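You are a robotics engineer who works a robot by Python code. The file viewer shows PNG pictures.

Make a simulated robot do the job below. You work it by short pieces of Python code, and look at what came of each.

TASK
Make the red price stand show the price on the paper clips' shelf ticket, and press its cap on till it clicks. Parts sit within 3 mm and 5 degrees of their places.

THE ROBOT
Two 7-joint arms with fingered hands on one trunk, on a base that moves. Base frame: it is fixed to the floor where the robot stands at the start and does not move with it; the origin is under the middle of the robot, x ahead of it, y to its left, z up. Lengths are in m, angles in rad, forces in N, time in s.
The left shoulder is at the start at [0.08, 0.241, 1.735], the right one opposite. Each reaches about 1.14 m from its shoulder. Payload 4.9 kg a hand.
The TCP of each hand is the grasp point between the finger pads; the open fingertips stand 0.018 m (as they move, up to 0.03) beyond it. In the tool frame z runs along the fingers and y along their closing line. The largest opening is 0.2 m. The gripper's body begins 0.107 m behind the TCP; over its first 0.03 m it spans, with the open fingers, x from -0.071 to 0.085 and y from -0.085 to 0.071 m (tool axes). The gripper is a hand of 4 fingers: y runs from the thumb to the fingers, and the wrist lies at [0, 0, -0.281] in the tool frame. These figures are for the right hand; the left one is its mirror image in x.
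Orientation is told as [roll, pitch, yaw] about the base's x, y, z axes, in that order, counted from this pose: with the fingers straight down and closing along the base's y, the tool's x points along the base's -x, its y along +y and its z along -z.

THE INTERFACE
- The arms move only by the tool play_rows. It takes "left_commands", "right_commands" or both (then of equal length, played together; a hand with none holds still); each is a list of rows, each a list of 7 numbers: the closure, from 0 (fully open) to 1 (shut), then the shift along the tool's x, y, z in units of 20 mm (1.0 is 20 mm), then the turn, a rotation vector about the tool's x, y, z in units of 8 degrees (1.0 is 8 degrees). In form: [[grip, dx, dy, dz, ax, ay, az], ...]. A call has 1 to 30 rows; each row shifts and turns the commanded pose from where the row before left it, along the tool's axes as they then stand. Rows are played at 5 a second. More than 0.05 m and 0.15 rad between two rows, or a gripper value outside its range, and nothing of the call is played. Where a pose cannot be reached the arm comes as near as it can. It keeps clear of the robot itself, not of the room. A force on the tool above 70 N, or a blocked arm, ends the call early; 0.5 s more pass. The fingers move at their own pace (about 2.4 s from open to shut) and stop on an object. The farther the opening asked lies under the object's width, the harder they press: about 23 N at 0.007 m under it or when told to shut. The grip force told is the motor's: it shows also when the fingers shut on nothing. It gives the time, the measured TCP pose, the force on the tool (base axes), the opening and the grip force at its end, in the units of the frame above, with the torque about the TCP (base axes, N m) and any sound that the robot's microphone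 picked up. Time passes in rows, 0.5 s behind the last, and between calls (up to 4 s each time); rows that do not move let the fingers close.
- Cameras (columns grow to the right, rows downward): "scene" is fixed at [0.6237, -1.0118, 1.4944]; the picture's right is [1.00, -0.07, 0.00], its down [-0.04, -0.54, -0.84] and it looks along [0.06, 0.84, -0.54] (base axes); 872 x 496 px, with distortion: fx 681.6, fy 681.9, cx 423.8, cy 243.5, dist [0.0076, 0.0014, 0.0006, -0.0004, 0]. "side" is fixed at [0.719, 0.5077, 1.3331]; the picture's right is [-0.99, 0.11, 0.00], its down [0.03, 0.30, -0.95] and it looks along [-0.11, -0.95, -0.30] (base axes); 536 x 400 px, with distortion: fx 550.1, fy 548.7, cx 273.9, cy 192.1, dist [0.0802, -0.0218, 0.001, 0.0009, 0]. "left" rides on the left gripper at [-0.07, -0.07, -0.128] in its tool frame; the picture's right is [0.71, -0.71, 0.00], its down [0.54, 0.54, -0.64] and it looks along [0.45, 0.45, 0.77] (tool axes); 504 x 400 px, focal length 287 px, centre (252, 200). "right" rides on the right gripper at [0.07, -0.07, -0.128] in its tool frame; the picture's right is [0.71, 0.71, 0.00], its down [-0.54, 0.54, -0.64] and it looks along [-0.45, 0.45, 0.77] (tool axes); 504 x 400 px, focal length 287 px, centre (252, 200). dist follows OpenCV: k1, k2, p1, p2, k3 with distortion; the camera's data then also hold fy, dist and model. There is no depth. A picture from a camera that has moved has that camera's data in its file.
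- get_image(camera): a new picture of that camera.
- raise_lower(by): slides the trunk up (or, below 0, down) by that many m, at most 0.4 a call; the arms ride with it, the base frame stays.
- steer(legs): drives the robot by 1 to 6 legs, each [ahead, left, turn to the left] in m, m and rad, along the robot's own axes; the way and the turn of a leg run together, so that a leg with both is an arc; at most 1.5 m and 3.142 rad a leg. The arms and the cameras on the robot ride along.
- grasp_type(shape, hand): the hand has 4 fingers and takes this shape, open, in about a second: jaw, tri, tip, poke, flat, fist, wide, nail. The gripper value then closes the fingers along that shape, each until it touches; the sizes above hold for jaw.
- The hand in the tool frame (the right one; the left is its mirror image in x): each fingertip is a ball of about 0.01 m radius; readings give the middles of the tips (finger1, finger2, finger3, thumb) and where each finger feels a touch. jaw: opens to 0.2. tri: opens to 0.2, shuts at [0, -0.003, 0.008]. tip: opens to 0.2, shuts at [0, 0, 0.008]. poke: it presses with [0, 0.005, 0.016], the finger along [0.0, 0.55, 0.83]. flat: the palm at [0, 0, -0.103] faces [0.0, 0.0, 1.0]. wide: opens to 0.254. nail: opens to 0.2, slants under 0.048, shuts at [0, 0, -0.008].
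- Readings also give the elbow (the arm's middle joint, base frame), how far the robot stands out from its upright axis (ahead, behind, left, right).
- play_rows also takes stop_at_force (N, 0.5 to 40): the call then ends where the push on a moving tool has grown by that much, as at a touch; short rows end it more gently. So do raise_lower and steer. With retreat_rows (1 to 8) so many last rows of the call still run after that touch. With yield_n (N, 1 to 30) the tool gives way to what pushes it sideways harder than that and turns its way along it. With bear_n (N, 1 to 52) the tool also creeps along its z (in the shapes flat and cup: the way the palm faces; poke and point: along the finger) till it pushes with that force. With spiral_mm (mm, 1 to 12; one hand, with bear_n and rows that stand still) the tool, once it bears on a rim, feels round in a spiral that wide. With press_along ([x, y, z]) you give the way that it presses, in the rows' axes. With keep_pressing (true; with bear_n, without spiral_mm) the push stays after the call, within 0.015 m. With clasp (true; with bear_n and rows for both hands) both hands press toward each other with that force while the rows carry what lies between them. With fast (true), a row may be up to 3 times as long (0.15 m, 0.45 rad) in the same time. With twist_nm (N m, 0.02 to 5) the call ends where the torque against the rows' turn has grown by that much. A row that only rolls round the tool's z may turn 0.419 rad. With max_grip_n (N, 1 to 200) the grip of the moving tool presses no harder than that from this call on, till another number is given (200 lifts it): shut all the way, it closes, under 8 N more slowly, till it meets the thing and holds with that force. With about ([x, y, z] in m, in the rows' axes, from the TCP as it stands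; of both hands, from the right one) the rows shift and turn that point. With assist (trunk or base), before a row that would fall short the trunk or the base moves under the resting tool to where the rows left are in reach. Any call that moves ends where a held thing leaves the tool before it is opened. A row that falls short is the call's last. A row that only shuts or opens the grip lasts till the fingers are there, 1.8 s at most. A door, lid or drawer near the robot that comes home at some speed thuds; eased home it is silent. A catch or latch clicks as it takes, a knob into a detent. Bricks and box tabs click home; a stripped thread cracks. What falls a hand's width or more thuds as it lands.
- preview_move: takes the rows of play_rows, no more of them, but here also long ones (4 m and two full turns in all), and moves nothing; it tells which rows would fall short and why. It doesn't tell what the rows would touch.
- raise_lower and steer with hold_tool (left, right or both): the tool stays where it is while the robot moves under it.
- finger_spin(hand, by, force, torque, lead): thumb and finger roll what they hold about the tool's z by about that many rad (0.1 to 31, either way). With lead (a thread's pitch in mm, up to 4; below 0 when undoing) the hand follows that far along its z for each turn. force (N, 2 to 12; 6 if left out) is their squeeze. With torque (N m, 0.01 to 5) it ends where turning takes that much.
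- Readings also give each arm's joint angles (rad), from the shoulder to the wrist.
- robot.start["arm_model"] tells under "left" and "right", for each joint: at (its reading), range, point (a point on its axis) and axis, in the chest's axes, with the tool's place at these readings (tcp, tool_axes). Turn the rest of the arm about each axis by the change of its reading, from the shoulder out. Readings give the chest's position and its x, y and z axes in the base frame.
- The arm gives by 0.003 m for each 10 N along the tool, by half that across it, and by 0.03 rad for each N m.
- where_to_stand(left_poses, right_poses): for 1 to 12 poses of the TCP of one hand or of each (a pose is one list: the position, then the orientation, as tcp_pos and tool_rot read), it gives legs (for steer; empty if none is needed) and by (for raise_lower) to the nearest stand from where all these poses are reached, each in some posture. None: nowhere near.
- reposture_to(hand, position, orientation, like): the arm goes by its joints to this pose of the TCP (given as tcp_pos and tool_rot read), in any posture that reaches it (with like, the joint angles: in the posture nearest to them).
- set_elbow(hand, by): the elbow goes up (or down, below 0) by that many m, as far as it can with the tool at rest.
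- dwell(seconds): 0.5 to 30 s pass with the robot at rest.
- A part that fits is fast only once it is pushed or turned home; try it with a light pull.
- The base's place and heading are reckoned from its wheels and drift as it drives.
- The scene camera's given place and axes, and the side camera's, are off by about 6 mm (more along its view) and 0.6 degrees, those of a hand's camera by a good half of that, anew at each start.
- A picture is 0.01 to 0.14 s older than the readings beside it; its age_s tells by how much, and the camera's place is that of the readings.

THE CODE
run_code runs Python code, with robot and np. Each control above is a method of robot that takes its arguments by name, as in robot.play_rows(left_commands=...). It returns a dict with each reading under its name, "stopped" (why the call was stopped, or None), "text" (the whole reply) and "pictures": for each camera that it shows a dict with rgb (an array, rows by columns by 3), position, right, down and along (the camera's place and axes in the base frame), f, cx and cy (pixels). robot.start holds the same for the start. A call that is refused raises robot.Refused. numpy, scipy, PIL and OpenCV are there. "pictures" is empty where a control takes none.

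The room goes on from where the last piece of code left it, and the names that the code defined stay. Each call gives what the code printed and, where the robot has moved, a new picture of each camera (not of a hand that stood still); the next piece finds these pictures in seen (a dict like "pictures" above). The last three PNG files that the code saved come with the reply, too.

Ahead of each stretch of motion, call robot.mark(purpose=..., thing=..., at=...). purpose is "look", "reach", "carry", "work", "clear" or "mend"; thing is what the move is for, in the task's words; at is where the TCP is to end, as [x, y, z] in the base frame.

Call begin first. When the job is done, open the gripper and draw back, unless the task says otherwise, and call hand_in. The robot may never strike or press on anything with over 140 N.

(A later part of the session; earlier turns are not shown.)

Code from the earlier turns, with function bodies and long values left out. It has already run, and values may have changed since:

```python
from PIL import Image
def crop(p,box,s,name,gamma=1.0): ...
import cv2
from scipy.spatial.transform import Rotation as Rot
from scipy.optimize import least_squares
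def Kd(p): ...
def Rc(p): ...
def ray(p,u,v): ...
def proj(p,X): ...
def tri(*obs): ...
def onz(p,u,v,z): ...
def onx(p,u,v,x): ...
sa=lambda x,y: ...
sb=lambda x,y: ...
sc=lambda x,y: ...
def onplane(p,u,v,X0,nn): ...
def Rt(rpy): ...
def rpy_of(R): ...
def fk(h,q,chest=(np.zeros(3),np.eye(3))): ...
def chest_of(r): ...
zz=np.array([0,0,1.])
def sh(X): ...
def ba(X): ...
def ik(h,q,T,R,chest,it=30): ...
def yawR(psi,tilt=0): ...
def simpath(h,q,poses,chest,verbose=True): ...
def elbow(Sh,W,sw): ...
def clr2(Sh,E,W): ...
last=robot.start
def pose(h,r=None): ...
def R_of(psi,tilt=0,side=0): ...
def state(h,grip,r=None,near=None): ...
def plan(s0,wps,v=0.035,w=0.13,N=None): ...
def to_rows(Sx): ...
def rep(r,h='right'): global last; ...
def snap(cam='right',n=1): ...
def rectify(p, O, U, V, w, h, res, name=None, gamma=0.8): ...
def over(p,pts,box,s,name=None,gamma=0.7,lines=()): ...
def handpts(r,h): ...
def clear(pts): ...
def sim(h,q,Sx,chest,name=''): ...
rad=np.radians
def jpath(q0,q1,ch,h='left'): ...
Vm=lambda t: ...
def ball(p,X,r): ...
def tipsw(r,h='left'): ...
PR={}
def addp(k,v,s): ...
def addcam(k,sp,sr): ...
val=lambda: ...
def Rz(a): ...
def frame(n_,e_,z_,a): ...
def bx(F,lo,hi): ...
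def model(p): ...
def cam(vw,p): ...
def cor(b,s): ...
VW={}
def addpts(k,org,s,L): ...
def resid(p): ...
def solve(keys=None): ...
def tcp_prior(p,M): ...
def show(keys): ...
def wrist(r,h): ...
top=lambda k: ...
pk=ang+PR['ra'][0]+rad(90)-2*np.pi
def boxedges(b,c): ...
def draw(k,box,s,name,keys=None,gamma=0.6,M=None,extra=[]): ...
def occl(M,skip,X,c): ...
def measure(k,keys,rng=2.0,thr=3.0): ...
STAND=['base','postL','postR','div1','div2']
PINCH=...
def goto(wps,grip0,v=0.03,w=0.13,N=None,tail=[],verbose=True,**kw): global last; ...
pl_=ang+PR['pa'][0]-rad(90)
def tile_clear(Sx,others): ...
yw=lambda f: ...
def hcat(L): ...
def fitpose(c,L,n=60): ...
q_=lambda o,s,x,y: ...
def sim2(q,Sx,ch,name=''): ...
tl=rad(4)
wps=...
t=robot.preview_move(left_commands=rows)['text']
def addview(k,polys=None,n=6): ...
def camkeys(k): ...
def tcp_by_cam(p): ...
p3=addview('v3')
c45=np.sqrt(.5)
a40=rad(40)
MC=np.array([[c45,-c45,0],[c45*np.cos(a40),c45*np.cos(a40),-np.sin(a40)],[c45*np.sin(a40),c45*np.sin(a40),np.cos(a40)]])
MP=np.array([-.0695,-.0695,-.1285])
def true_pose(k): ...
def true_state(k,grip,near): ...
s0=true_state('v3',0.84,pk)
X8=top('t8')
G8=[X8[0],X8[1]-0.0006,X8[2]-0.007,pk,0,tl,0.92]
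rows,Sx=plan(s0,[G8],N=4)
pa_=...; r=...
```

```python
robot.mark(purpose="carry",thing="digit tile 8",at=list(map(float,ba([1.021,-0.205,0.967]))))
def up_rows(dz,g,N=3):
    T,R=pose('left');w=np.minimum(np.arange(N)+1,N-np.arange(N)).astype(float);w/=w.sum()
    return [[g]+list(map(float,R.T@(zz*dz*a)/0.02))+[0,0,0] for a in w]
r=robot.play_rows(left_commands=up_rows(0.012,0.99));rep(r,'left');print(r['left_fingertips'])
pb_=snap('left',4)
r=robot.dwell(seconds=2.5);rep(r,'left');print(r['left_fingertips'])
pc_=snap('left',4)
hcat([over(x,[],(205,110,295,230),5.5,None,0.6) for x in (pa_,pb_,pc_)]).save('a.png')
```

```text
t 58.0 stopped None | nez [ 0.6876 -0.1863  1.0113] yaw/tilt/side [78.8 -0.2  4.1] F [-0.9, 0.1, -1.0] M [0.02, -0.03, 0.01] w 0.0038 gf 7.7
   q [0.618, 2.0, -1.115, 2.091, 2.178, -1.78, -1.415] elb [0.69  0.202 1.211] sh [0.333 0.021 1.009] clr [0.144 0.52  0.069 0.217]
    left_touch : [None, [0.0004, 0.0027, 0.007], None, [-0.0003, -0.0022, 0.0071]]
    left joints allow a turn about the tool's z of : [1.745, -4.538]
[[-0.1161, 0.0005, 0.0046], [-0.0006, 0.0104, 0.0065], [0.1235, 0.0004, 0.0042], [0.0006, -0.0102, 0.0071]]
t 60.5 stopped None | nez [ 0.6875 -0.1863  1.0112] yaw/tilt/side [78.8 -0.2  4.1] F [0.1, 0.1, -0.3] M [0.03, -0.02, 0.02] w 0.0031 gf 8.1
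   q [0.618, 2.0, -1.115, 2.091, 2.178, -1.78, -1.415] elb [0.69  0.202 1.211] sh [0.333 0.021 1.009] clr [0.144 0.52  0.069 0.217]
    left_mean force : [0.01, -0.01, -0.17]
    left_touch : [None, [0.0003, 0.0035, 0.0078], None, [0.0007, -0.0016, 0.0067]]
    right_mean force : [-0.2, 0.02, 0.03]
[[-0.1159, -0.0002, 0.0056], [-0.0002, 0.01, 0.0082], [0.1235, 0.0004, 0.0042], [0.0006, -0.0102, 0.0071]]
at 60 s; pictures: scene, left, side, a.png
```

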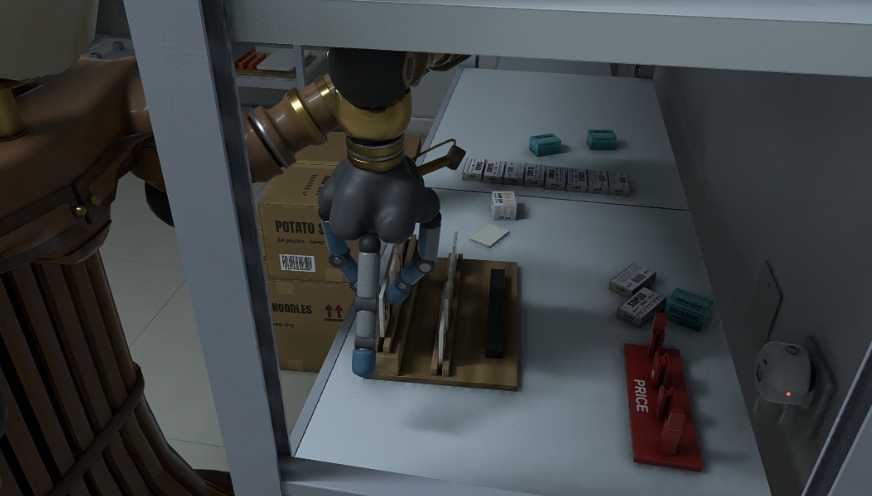

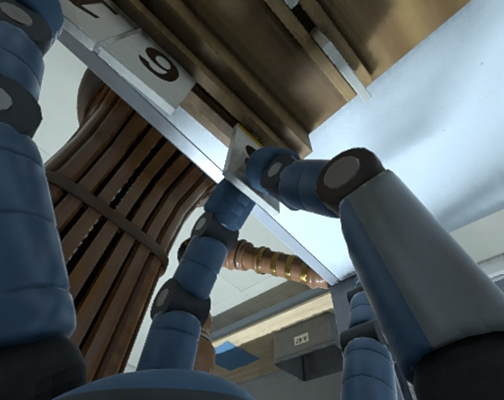

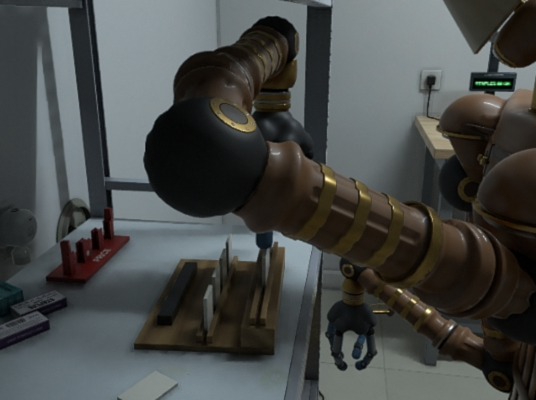

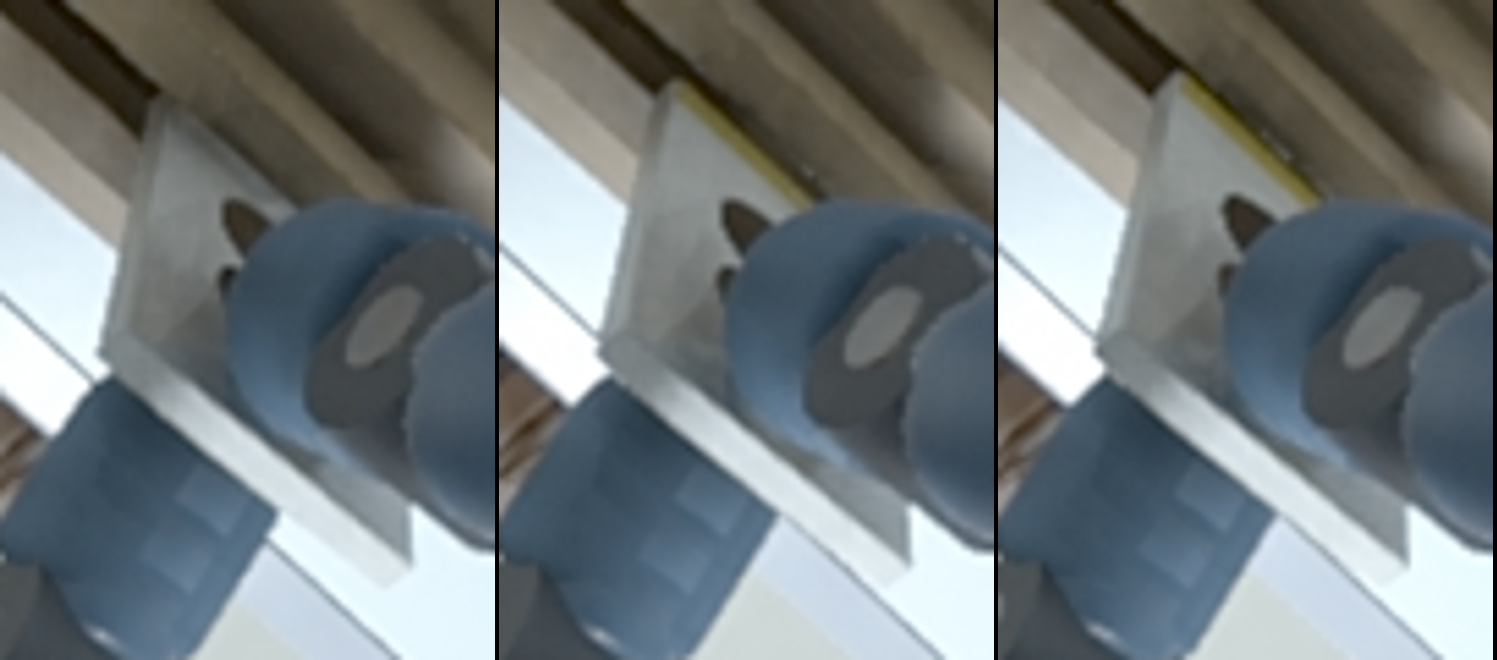

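```python
p4=addview('v4',polys=[[(245,145),(380,145),(504,300),(504,400),(330,400),(345,290),(335,218),(290,210),(245,180)],[(222,178),(257,203),(235,245),(212,270),(190,370),(260,400),(80,400),(150,290)],[(0,0),(58,0),(45,150),(80,340),(0,400)]])
hcat([draw('v4',(30,0,230,150),4.5,None,keys=['t1','t6']),over(snap('side',4),[],(215,205,300,345),5,None,0.55)]).save('a.png')
```

```text
at 60 s; pictures: a.png
```

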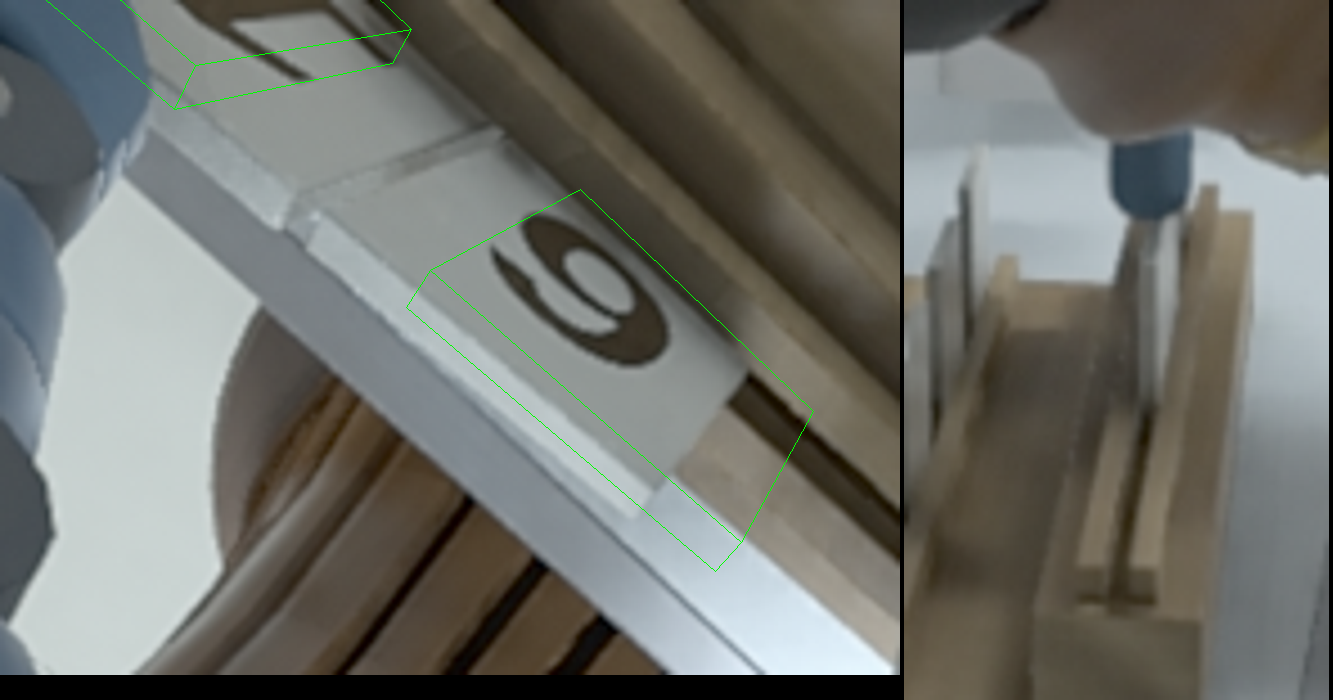

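```python
def toolcam(pic):
    d=dict(pic);d.update(position=MP,right=MC[0],down=MC[1],along=MC[2]);return cam(dict(pic=d,corr=['mount']),val())
def heldbox(x): 
    R=Rot.from_rotvec(x[3:]).as_matrix();return x[:3]+R@[0,0,.03],R,np.array([.0198,.0025,.03])
def fit_held(pic,org,s,L,x0):
    c=toolcam(pic);uv=np.array([q_(org,s,a,b) for _,a,b in L]);x0=np.array(x0,float)
    def f(x):
        b=heldbox(x);return np.r_[((proj(c,np.array([cor(b,g) for g,_,_ in L]))-uv)/0.4).ravel(),(x-x0)/[.003,.001,.003,.03,.04,.02]]
    s_=least_squares(f,x0);x=s_.x;sd_=np.sqrt(np.diag(np.linalg.inv(s_.jac.T@s_.jac)))
    print('held top mm',(x[:3]*1e3).round(1),'rot deg',np.degrees(x[3:]).round(1),'sd',(sd_[:3]*1e3).round(1),np.degrees(sd_[3:]).round(1),'bottom',(cor(heldbox(x),(0,0,1))*1e3).round(1),'res',np.abs(s_.fun[:-6]).max().round(1)*.4)
    return x
def draw_held(pic,x,box=(205,100,295,230),s=7):
    c=toolcam(pic);b=heldbox(x);return over(c,[],box,s,None,0.6,lines=[np.array([cor(b,e1),cor(b,e2)]) for e1,e2,_ in boxedges(b,c)])
h8=fit_held(pc_,(205,110),5.5,[((-1,-1,-1),122,337),((-1,1,-1),99,352),((1,-1,-1),410,563),((1,1,-1),388,583),((-1,-1,1),184,70),((-1,1,1),160,90)],[0,0,-.005,0,rad(4),0])
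print((R_of(pk,0,tl).T@R_of(pk)).round(3),np.degrees(Rot.from_matrix(R_of(pk,0,tl).T@R_of(pk)).as_rotvec()))
draw_held(pc_,h8).save('a.png')
s0=state('left',0.99,near=pk)
wps=[[0.689,-0.187,1.021,pk,0,tl,.99],[0.715,-0.222,1.024,yw(.06),0,tl,.99],[0.76,-0.245,1.024,yw(.2),0,tl*.7,.99],[0.82,-0.24,1.024,yw(.45),0,0,.99],[0.93,-0.215,1.021,yw(.88),0,-tl*.8,.99],[1.019,-0.205,1.016,pl_,0,-tl,.99]]
rows,Sx=plan(s0,wps,v=0.024,w=0.15);print(len(rows))
def tile_clear(Sx,others,x):
    M=model(val());best=(9,None);b=heldbox(x);G0=np.array([cor(b,(a,0,z)) for a in np.linspace(-1,1,9) for z in (1,.4,-.2)])
    for s in np.array([Sx[i]+(Sx[i+1]-Sx[i])*a for i in range(len(Sx)-1) for a in (0,.33,.66)])[3:]:
        G=G0@R_of(*s[3:6]).T+ba(s[:3])
        for k in others:
            o,Rb,h=M[k];d=np.linalg.norm(np.maximum(np.abs((G-o)@Rb)-h,0),axis=1).min()-.0025
            if d<best[0]: best=(round(float(d),4),k,s[:3].round(3))
    return best
print(tile_clear(Sx,['t5','t0'],h8),tile_clear(Sx,['div1','div2'],h8));sim2(last['left_joint angles'],Sx,chest_of(last))
```

```text
held top mm [ 1.4  1.8 -2.6] rot deg [ 0.9  3.2 -1.3] sd [0.3 0.3 0.6] [0.3 0.2 0.4] bottom [ 4.7  0.9 57.3] res 1.4800000000000002
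[[ 0.998 -0.     0.07 ]
 [-0.     1.     0.005]
 [-0.07  -0.005  0.998]] [-0.2588  3.9916  0.    ]
27
(0.0298, 't5', array([ 0.761, -0.245,  1.024])) (0.0097, 'div1', array([ 1.017, -0.205,  1.016]))
       [ 0.34  2.1  -1.71  1.12  2.15 -1.63  0.83] err 0.000 elb [0.72 0.09 1.23] z 1.21-1.26 min clr [0.101 0.484 0.063 0.178]
at 60 s; pictures: a.png
```

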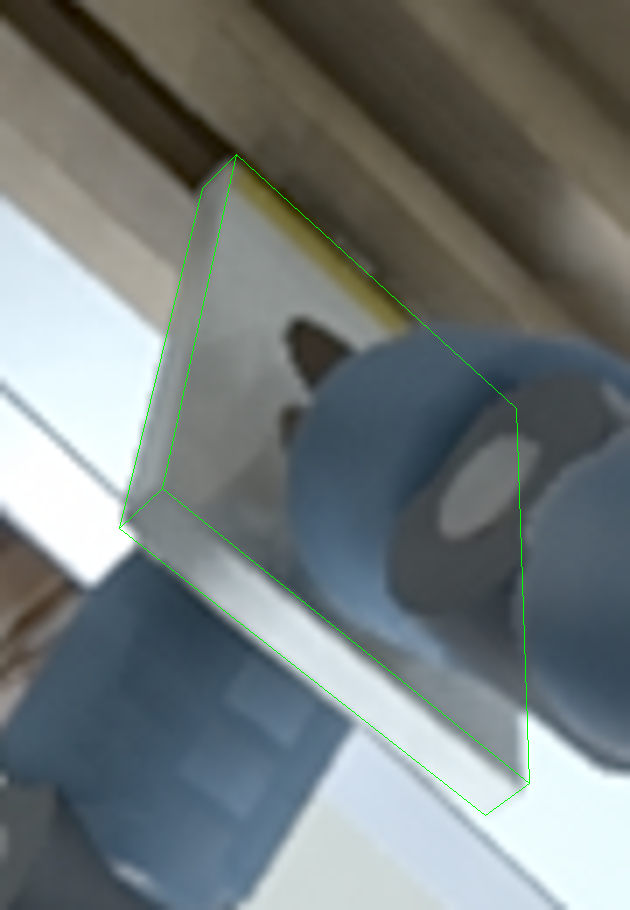

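```python
t=robot.preview_move(left_commands=rows)['text'];print(t[:60])
if t.startswith('every'):
    r=robot.play_rows(left_commands=rows);rep(r,'left');print(r['left_fingertips'])
    HOLD=VW['v4']['polys']+[[(220,120),(245,120),(282,175),(282,218),(220,180)]]
    p5=addview('v5',polys=HOLD)
    hcat([draw('v5',(130,0,400,300),3.5,None,keys=STAND),draw_held(p5,h8,s=6)]).save('a.png')
```

```text
every row is in reach
left fingertips at the last pose, as n
t 66.5 stopped None | nez [ 1.0202 -0.2019  1.0142] yaw/tilt/side [-104.6    0.1   -3.9] F [0.3, -0.9, -0.5] M [-0.03, 0.0, 0.02] w 0.0031 gf 8.6
   q [0.363, 1.983, -1.494, 1.152, 1.962, -1.744, 0.901] elb [0.735 0.105 1.194] sh [0.334 0.021 1.01 ] clr [0.177 0.489 0.069 0.413]
    left_touch : [None, [0.0002, 0.0026, 0.0085], None, [0.0002, -0.0015, 0.0084]]
    left joints allow a turn about the tool's z of : [3.84, -2.094]
[[-0.1159, -0.0002, 0.0056], [-0.0002, 0.01, 0.0082], [0.1235, 0.0004, 0.0042], [0.0006, -0.0102, 0.0071]]
at 67 s; pictures: scene, left, side, a.png
```

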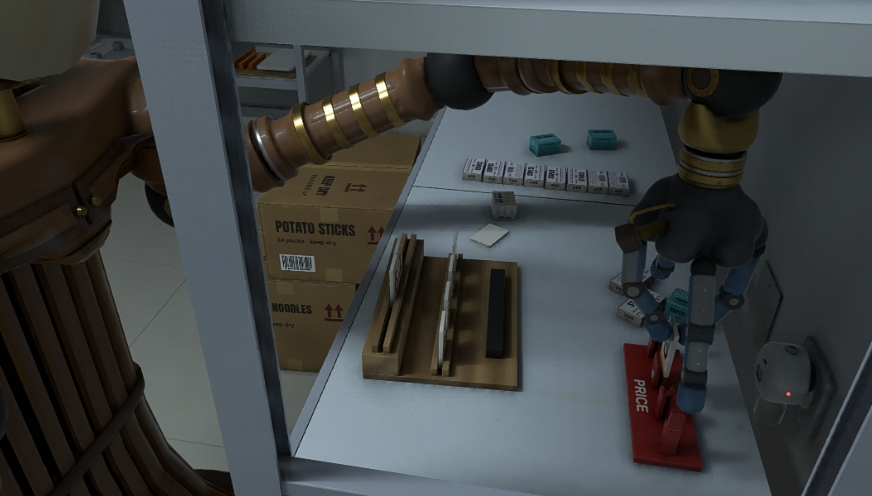

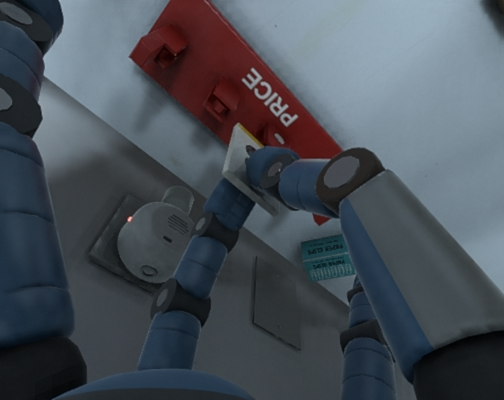

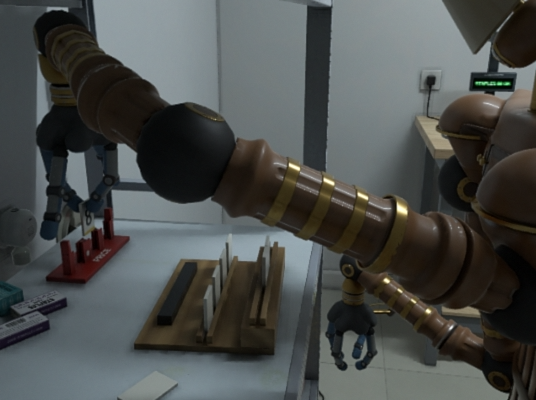

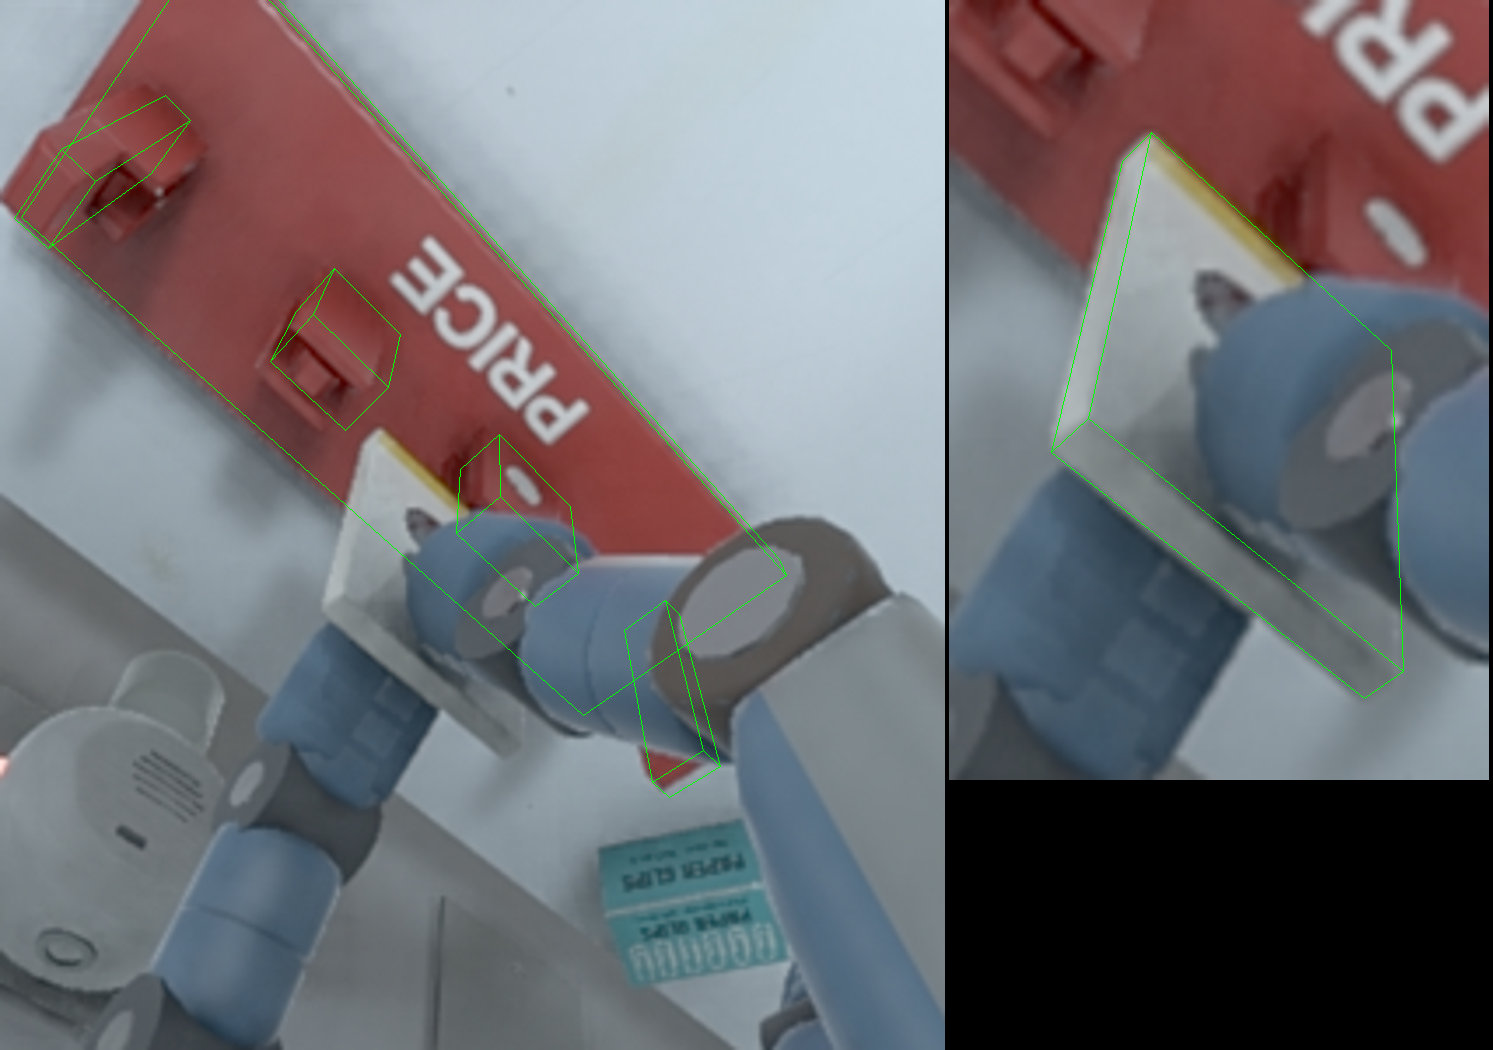

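```python
p5=addview('v5',polys=HOLD,n=14)
def enh(p,box,s,lo=2,hi=98,ch=None):
    im=np.asarray(p['rgb'],np.float32)[box[1]:box[3],box[0]:box[2]]
    red=im[...,0]>1.5*im[...,1];g=im.sum(2)
    a,b=np.percentile(g[red],[lo*.2,hi]);g=np.clip((g-a)/(b-a)*0.8,0,1)
    g=cv2.resize(g,None,fx=s,fy=s,interpolation=cv2.INTER_CUBIC);return Image.fromarray((np.clip(g,0,1)*255).astype(np.uint8)).convert('RGB')
enh(p5,(122,0,302,165),7.5).save('a.png')
s5=snap('scene',10);d5=snap('side',10)
hcat([over(s5,[],(635,310,715,470),6.5,None,0.5),over(d5,[],(45,195,135,290),8,None,0.5)]).save('b.png')
```

```text
at 67 s; pictures: a.png, b.png
```

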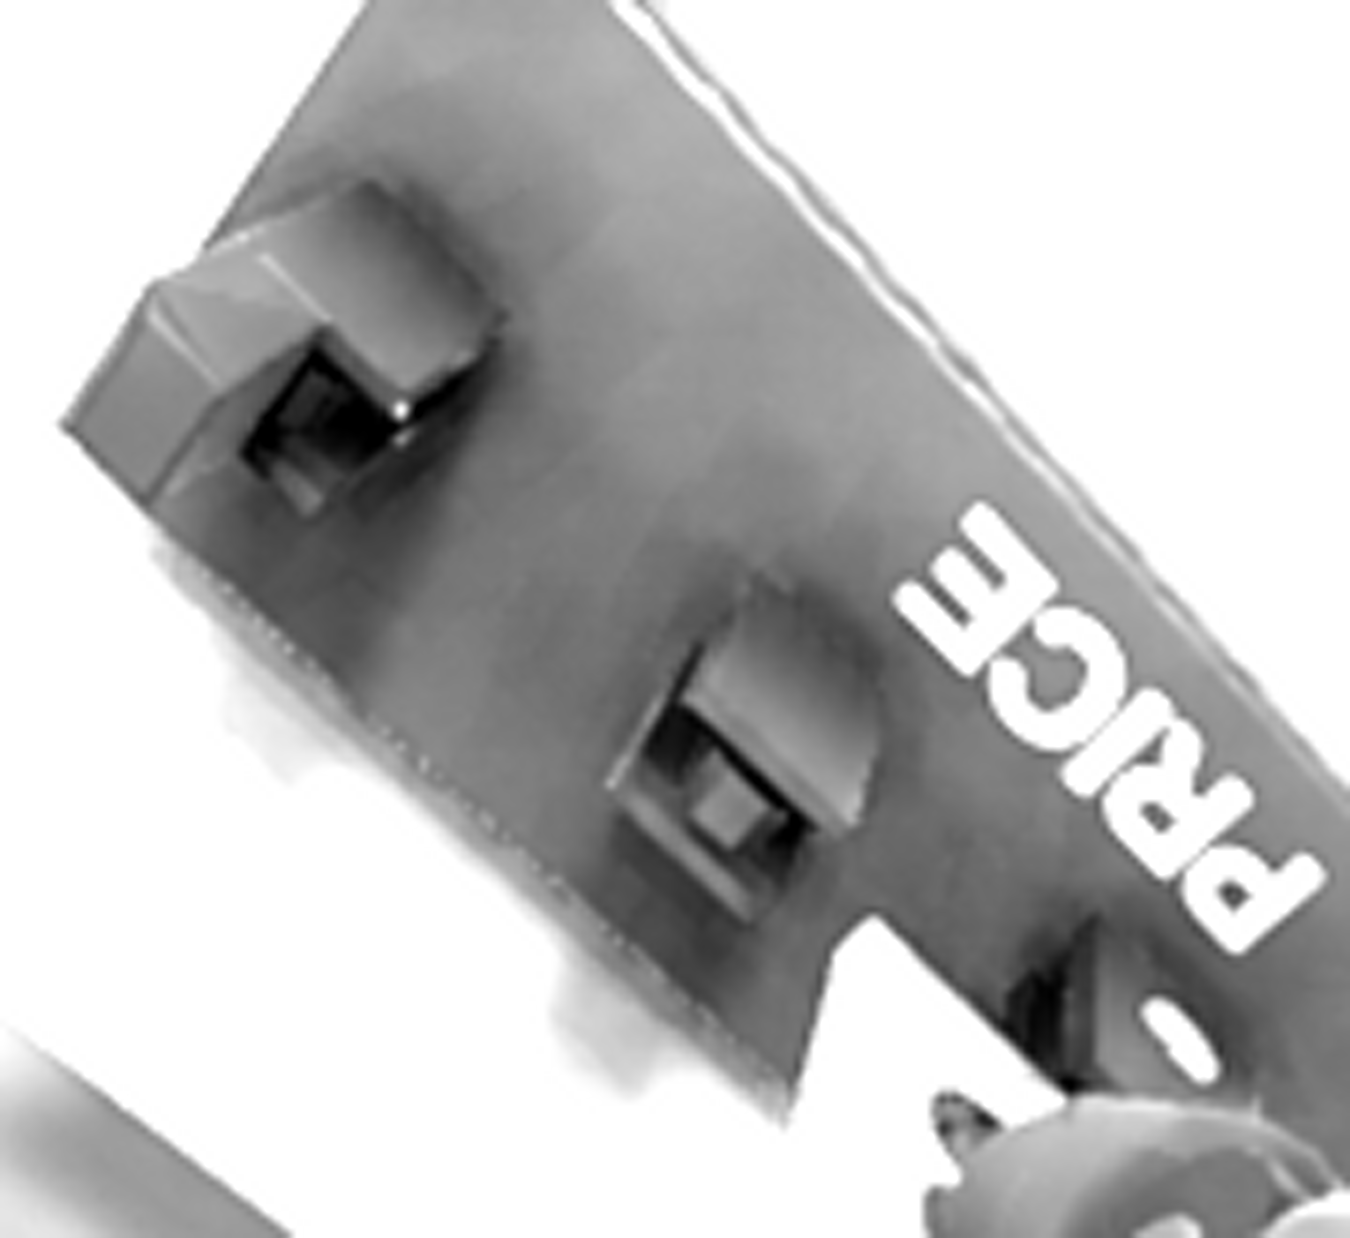

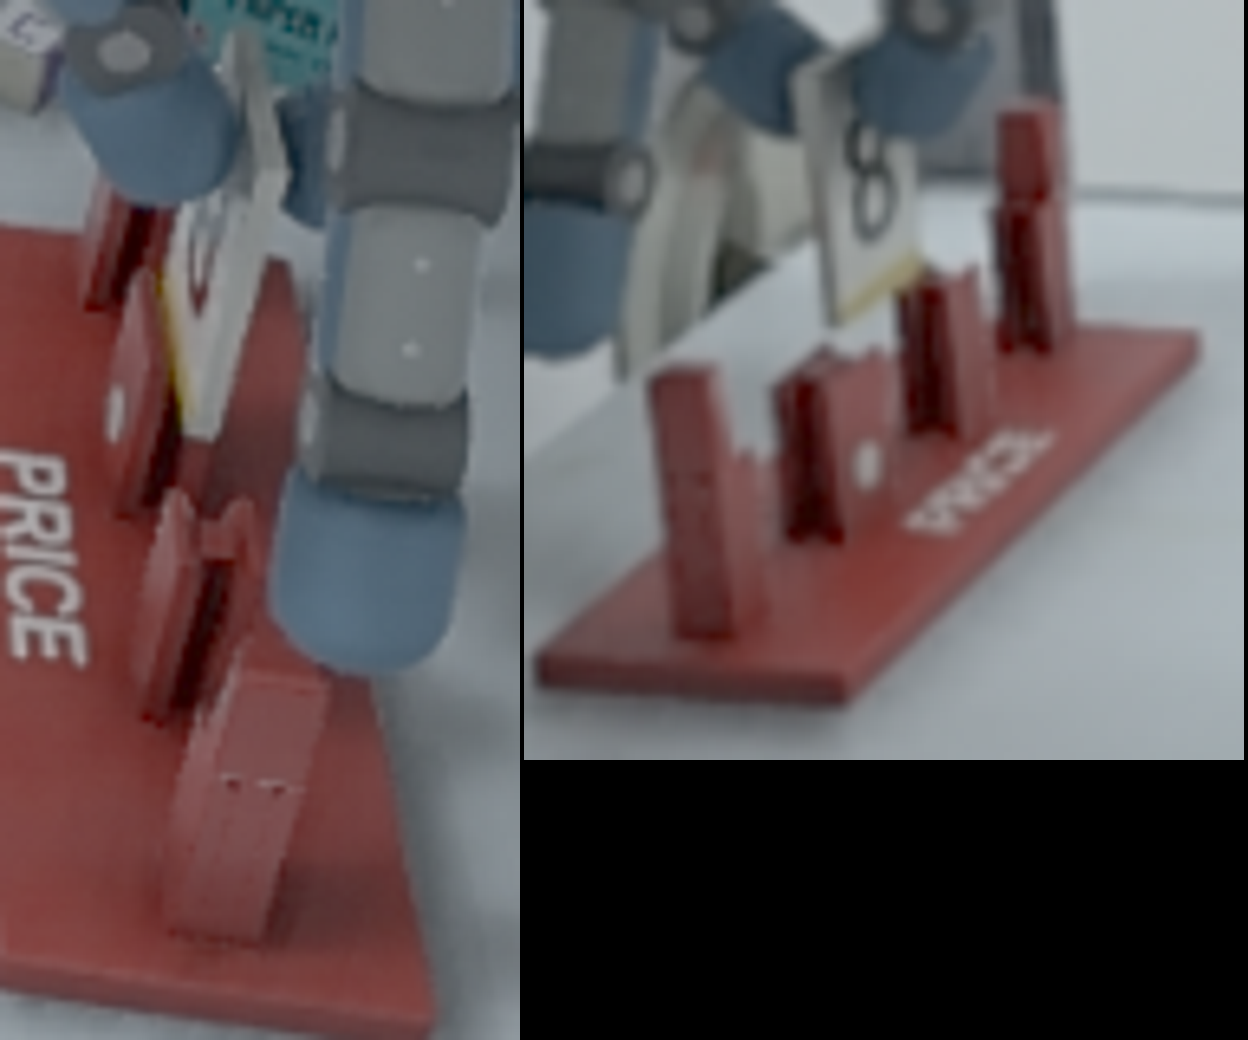

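```python
for i in range(3): PR[f'sv5_t{i}'][2]=.001
VW['v5']['pts']=[]
addpts('v5',(122,0),7.5,[('postR',(-1,-1,1),150,305),('postR',(-1,1,1),218,390),('postR',(1,1,1),148,498),('postR',(1,-1,1),60,425),('postR',(-1,-1,-1),372,180),('div2',(-1,-1,-1),757,572),('div1',(-1,-1,-1),1097,915)])
addpts('v5',(130,0),3.5,[('postL',(1,-1,1),645,775)])
addpts('scene',(610,300),7,[('div2',(-1,-1,-1),337,848),('div1',(-1,-1,-1),303,622)])
addpts('side',(40,200),12,[('div1',(-1,1,-1),538,757),('div1',(1,1,-1),455,750),('div2',(-1,1,-1),712,598),('div2',(1,1,-1),632,592)])
SK=['zs','pn','pe','pa','pL','pW','pt','ev','eL','eW','eH','d1','d2','dL1','dL2','dW']
solve(SK+camkeys('sv5'))
for it in range(2):
    print(measure('v5',['base','postR'],1.5));solve()
show(SK+camkeys('mount')+camkeys('sv5'))
p=val();Fs=frame(p['pn'],p['pe'],p['zs'],p['pa']);st_=lambda X:(np.array(X)-Fs[0])@Fs[1]
c5=cam(VW['v5'],p);cS=cam(VW['scene'],p);cD=cam(VW['side'],p)
def onu(c,uv,u): return st_(onplane(c,*uv,Fs[0]+Fs[1][:,0]*u,Fs[1][:,0]))*1e3
a5=lambda x,y:q_((122,0),7.5,x,y);aS=lambda x,y:q_((610,300),7,x,y)
for nm,o5,oS in [('core2 +n,-e',(690,810),(425,672)),('core2 -n,-e',(735,778),(392,670)),('core2 +n,+e',(728,845),(420,632)),('core2 -n,+e',(770,815),(388,630)),('lip2 back -e',(612,790),(452,655)),('lip2 back +e',(752,920),(440,605)),('lip2 front -e',(690,690),(375,645)),('lip2 front +e',(850,830),(365,598))]:
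    X,e_=tri((c5,*a5(*o5)),(cS,*aS(*oS)));print(nm,(st_(X)*1e3).round(1),e_)
print('core1 from scene',[onu(cS,aS(*a),0).round(1) for a in [(372,455),(365,390)]],'core2',[onu(cS,aS(*a),0).round(1) for a in [(408,671),(404,631)]])
print('postR lip',onu(c5,a5(503,315),-p['eW']/2).round(1),onu(c5,a5(372,180),-p['eW']/2).round(1),onu(c5,a5(403,410),-p['eW']/2).round(1))
draw('v5',(122,0,342,230),5,'a.png',keys=STAND);
```

```text
rms 0.43898867779957235 n 1249
30
rms 0.444453503914424 n 1279
38
rms 0.4453608054166848 n 1287
zs 905.1±1.1, pn 1020.5±0.8, pe -207.2±0.8, pa -6.5±2.8, pL 187.8±0.6, pW 68.3±0.3, pt 8.4±0.3, ev 81.5±0.3, eL 7.2±0.2, eW 13.0±0.2, eH 61.1±0.4, d1 24.8±0.7, d2 -29.2±0.8, dL1 23.2±1.4, dL2 16.5±1.6, dW 11.7±0.6, mount_t0 0.0±0.6, mount_t1 -1.3±0.6, mount_t2 4.5±1.0, mount_r0 4.3±1.6, mount_r1 0.3±2.1, mount_r2 -1.2±2.3, sv5_t0 0.3±0.9, sv5_t1 -0.0±0.8, sv5_t2 0.2±0.8, sv5_r0 -0.1±1.6, sv5_r1 -1.4±1.6, sv5_r2 -0.8±1.5
core2 +n,-e [  3.7 -30.9  43.3] [0.0006, 0.0006]
core2 -n,-e [ -0.9 -29.7  41.7] [0.0005, 0.0005]
core2 +n,+e [  2.3 -26.9  47.7] [0.0002, 0.0002]
core2 -n,+e [ -2.1 -25.8  46.4] [0.0003, 0.0003]
lip2 back -e [  4.2 -38.   53.7] [0.0003, 0.0003]
lip2 back +e [  5.9 -20.7  48.3] [0.0002, 0.0002]
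lip2 front -e [ -7.5 -38.8  54.6] [0.0003, 0.0003]
lip2 front +e [ -5.8 -19.8  46.8] [0.0004, 0.0004]
core1 from scene [array([-0. , 17.7, 44.6]), array([ 0. , 31.8, 46.6])] core2 [array([  0. , -33.3,  45.1]), array([  0. , -25.7,  46.4])]
postR lip [ -6.5 -69.9  10.3] [ -6.5 -85.2   9.6] [ -6.5 -68.9  49.9]
at 67 s; pictures: a.png
```

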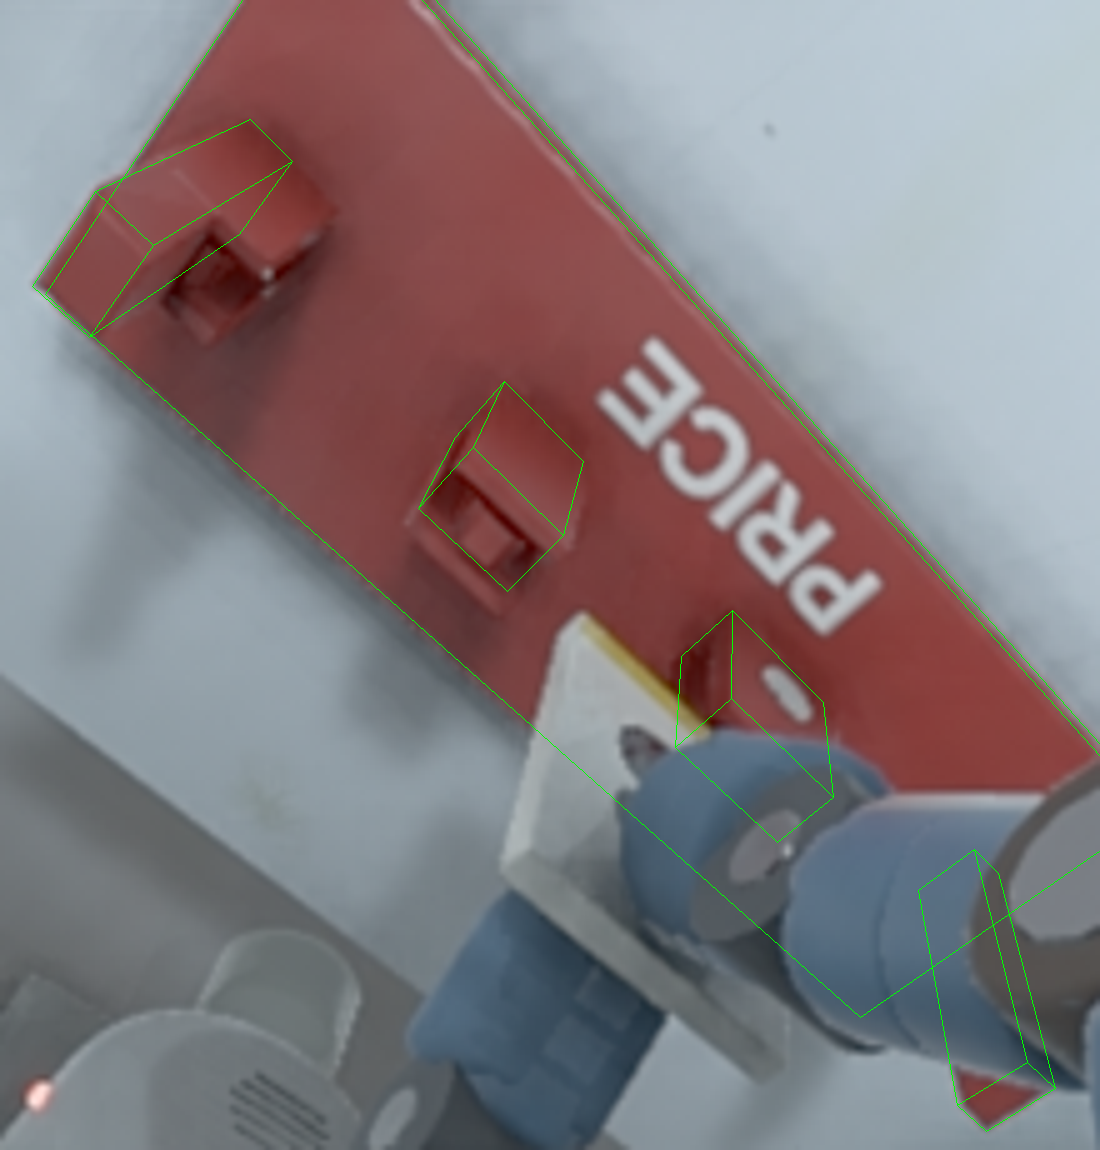

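```python
def fit_held(pic,org,s,L,x0):
    c=toolcam(pic);uv=np.array([q_(org,s,a,b) for _,a,b in L]);x0=np.array(x0,float)
    def f(x):
        b=heldbox(x);return np.r_[((proj(c,np.array([cor(b,g) for g,_,_ in L]))-uv)/0.5).ravel(),(x-x0)/[.003,.0004,.003,.02,.04,.015]]
    s_=least_squares(f,x0);x=s_.x
    print('held top mm',(x[:3]*1e3).round(1),'rot deg',np.degrees(x[3:]).round(1),'bottom',(cor(heldbox(x),(0,0,1))*1e3).round(1),'res',np.abs(s_.fun[:-6]).max().round(1)*.5)
    return x
h8b=fit_held(pc_,(205,110),5.5,[((-1,-1,-1),122,337),((-1,1,-1),99,352),((1,-1,-1),410,563),((1,1,-1),388,583),((-1,-1,1),184,70),((-1,1,1),160,90)],[0,0.0005,-.005,0,rad(4),0])
def worldbox(x,T,R): b=heldbox(x);return T+R@b[0],R@b[1],b[2]
T5,R5=true_pose('v5');print('true tcp',sh(T5))
for x in (h8,h8b):
    b=worldbox(x,T5,R5);print('bottom',(st_(cor(b,(0,0,1)))*1e3).round(1),'top',(st_(cor(b,(0,0,-1)))*1e3).round(1),'ends',(st_(cor(b,(1,0,1)))*1e3).round(1),(st_(cor(b,(-1,0,1)))*1e3).round(1))
b=worldbox(h8b,T5,R5)
def wl(b,c): return [np.array([cor(b,e1),cor(b,e2)]) for e1,e2,_ in boxedges(b,c)]
cS5=dict(cS);cS5['rgb']=s5['rgb'];cD5=dict(cD);cD5['rgb']=d5['rgb'];M=model(val())
ax_=[np.array([Fs[0]+Fs[1]@[0,v_,z_] for v_ in(-.078,.078)]) for z_ in (.045,)]
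hcat([over(cS5,[],(645,310,695,430),8,None,0.5,lines=wl(b,cS5)+wl(M['div2'],cS5)+ax_),over(cD5,[],(60,195,120,280),11,None,0.5,lines=wl(b,cD5)+wl(M['div1'],cD5)+ax_)]).save('a.png')
```

```text
held top mm [ 1.3  1.1 -3.2] rot deg [ 0.7  3.5 -1.1] bottom [ 4.9  0.4 56.6] res 1.8
true tcp [ 1.0179 -0.2027  1.0151]
bottom [-1.6  5.3 52.5] top [ -0.8   5.9 112.5] ends [-2.  25.1 52.3] [ -1.2 -14.5  52.7]
bottom [-2.1  5.6 53.2] top [ -1.5   5.9 113.2] ends [-2.4 25.4 53.1] [ -1.8 -14.2  53.3]
at 67 s; pictures: a.png
```

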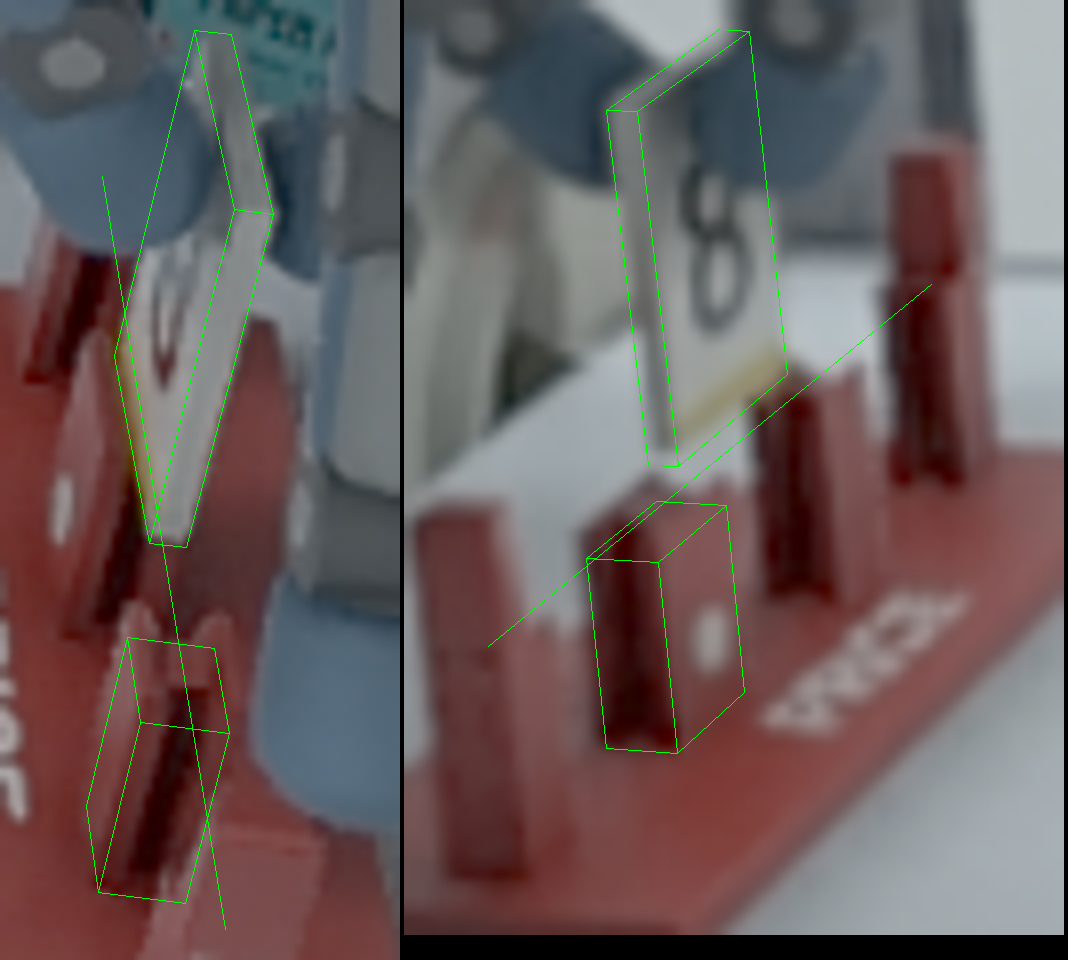

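```python
def insert_rows(k,h,v_slot,z_end,grip,Fs,nlat=2,step=0.005):
    # rows that square the held tile over the slot, then lower its bottom to z_end (stand frame)
    T,R=true_pose(k);b=worldbox(h,T,R);bot=cor(b,(0,0,1))
    Rg=Fs[1]@np.array([[0,1,0],[1,0,0],[0,0,-1.]]);dR=Rg@b[1].T
    z0=((bot-Fs[0])@Fs[1])[2];tg=Fs[0]+Fs[1]@[0,v_slot,z0]
    R1=dR@R;T1=tg+dR@(T-bot);print('shift',(sh(T1-T)*1e3).round(1),'turn',np.degrees(sh(Rot.from_matrix(dR).as_rotvec())).round(1),'down',round((z0-z_end)*1e3,1))
    L=[(T,R)]+[(T+(T1-T)*a,Rot.from_rotvec(Rot.from_matrix(dR).as_rotvec()*a).as_matrix()@R) for a in np.arange(1,nlat+1)/nlat]
    n=int(np.ceil((z0-z_end)/step));L+=[(T1-zz*(z0-z_end)*a,R1) for a in np.arange(1,n+1)/n]
    return [[grip]+list(map(float,a[1].T@(b_[0]-a[0])/.02))+list(map(float,Rot.from_matrix(a[1].T@b_[1]).as_rotvec()/rad(8))) for a,b_ in zip(L[:-1],L[1:])]
rows=insert_rows('v5',h8b,-0.003,0.0080,0.99,Fs)
r=robot.play_rows(left_commands=rows,stop_at_force=2.5);rep(r,'left');print(r['left_fingertips'])
p6=addview('v6',polys=HOLD);s6=snap('scene',4);d6=snap('side',4)
T6,R6=true_pose('v6');b=worldbox(h8b,T6,R6);print('bottom',(st_(cor(b,(0,0,1)))*1e3).round(1))
hcat([draw('v6',(120,0,340,260),3,None,keys=STAND),over(s6,[],(615,310,715,480),4.5,None,0.5),over(d6,[],(45,195,135,290),5,None,0.5)]).save('a.png')
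```

```text
shift [ 1.4 -8.9 -0. ] turn [ 0.3 -0.6 -1. ] down 45.2
t 69.8 stopped stopped in row 12 (left hand): the force on the tool changed by as much as was asked; the commanded pose now lies on the row's line, as far along as the tool got | nez [ 1.021  -0.2135  0.9704] yaw/tilt/side [-105.3    0.6   -3.7] F [0.7, -0.2, -0.2] M [0.02, -0.01, -0.04] w 0.0038 gf 8.2
   q [0.372, 1.934, -1.513, 1.222, 1.923, -1.682, 0.93] elb [0.744 0.111 1.171] sh [0.334 0.02  1.01 ] clr [0.197 0.49  0.113 0.408]
    left_touch : [None, [0.0001, 0.0034, 0.0087], None, [-0.0001, -0.0018, 0.0076]]
    left joints allow a turn about the tool's z of : [3.84, -2.094]
    stopped in row 12 (left hand) : the force on the tool changed by as much as was asked; the commanded pose now lies on the row's line, as far along as the tool got
[[-0.1159, -0.0002, 0.0056], [0.0004, 0.0102, 0.0075], [0.1235, 0.0004, 0.0042], [0.0, -0.0095, 0.0069]]
bottom [-0.  -3.6 10.2]
at 70 s; pictures: scene, left, side, a.png
```

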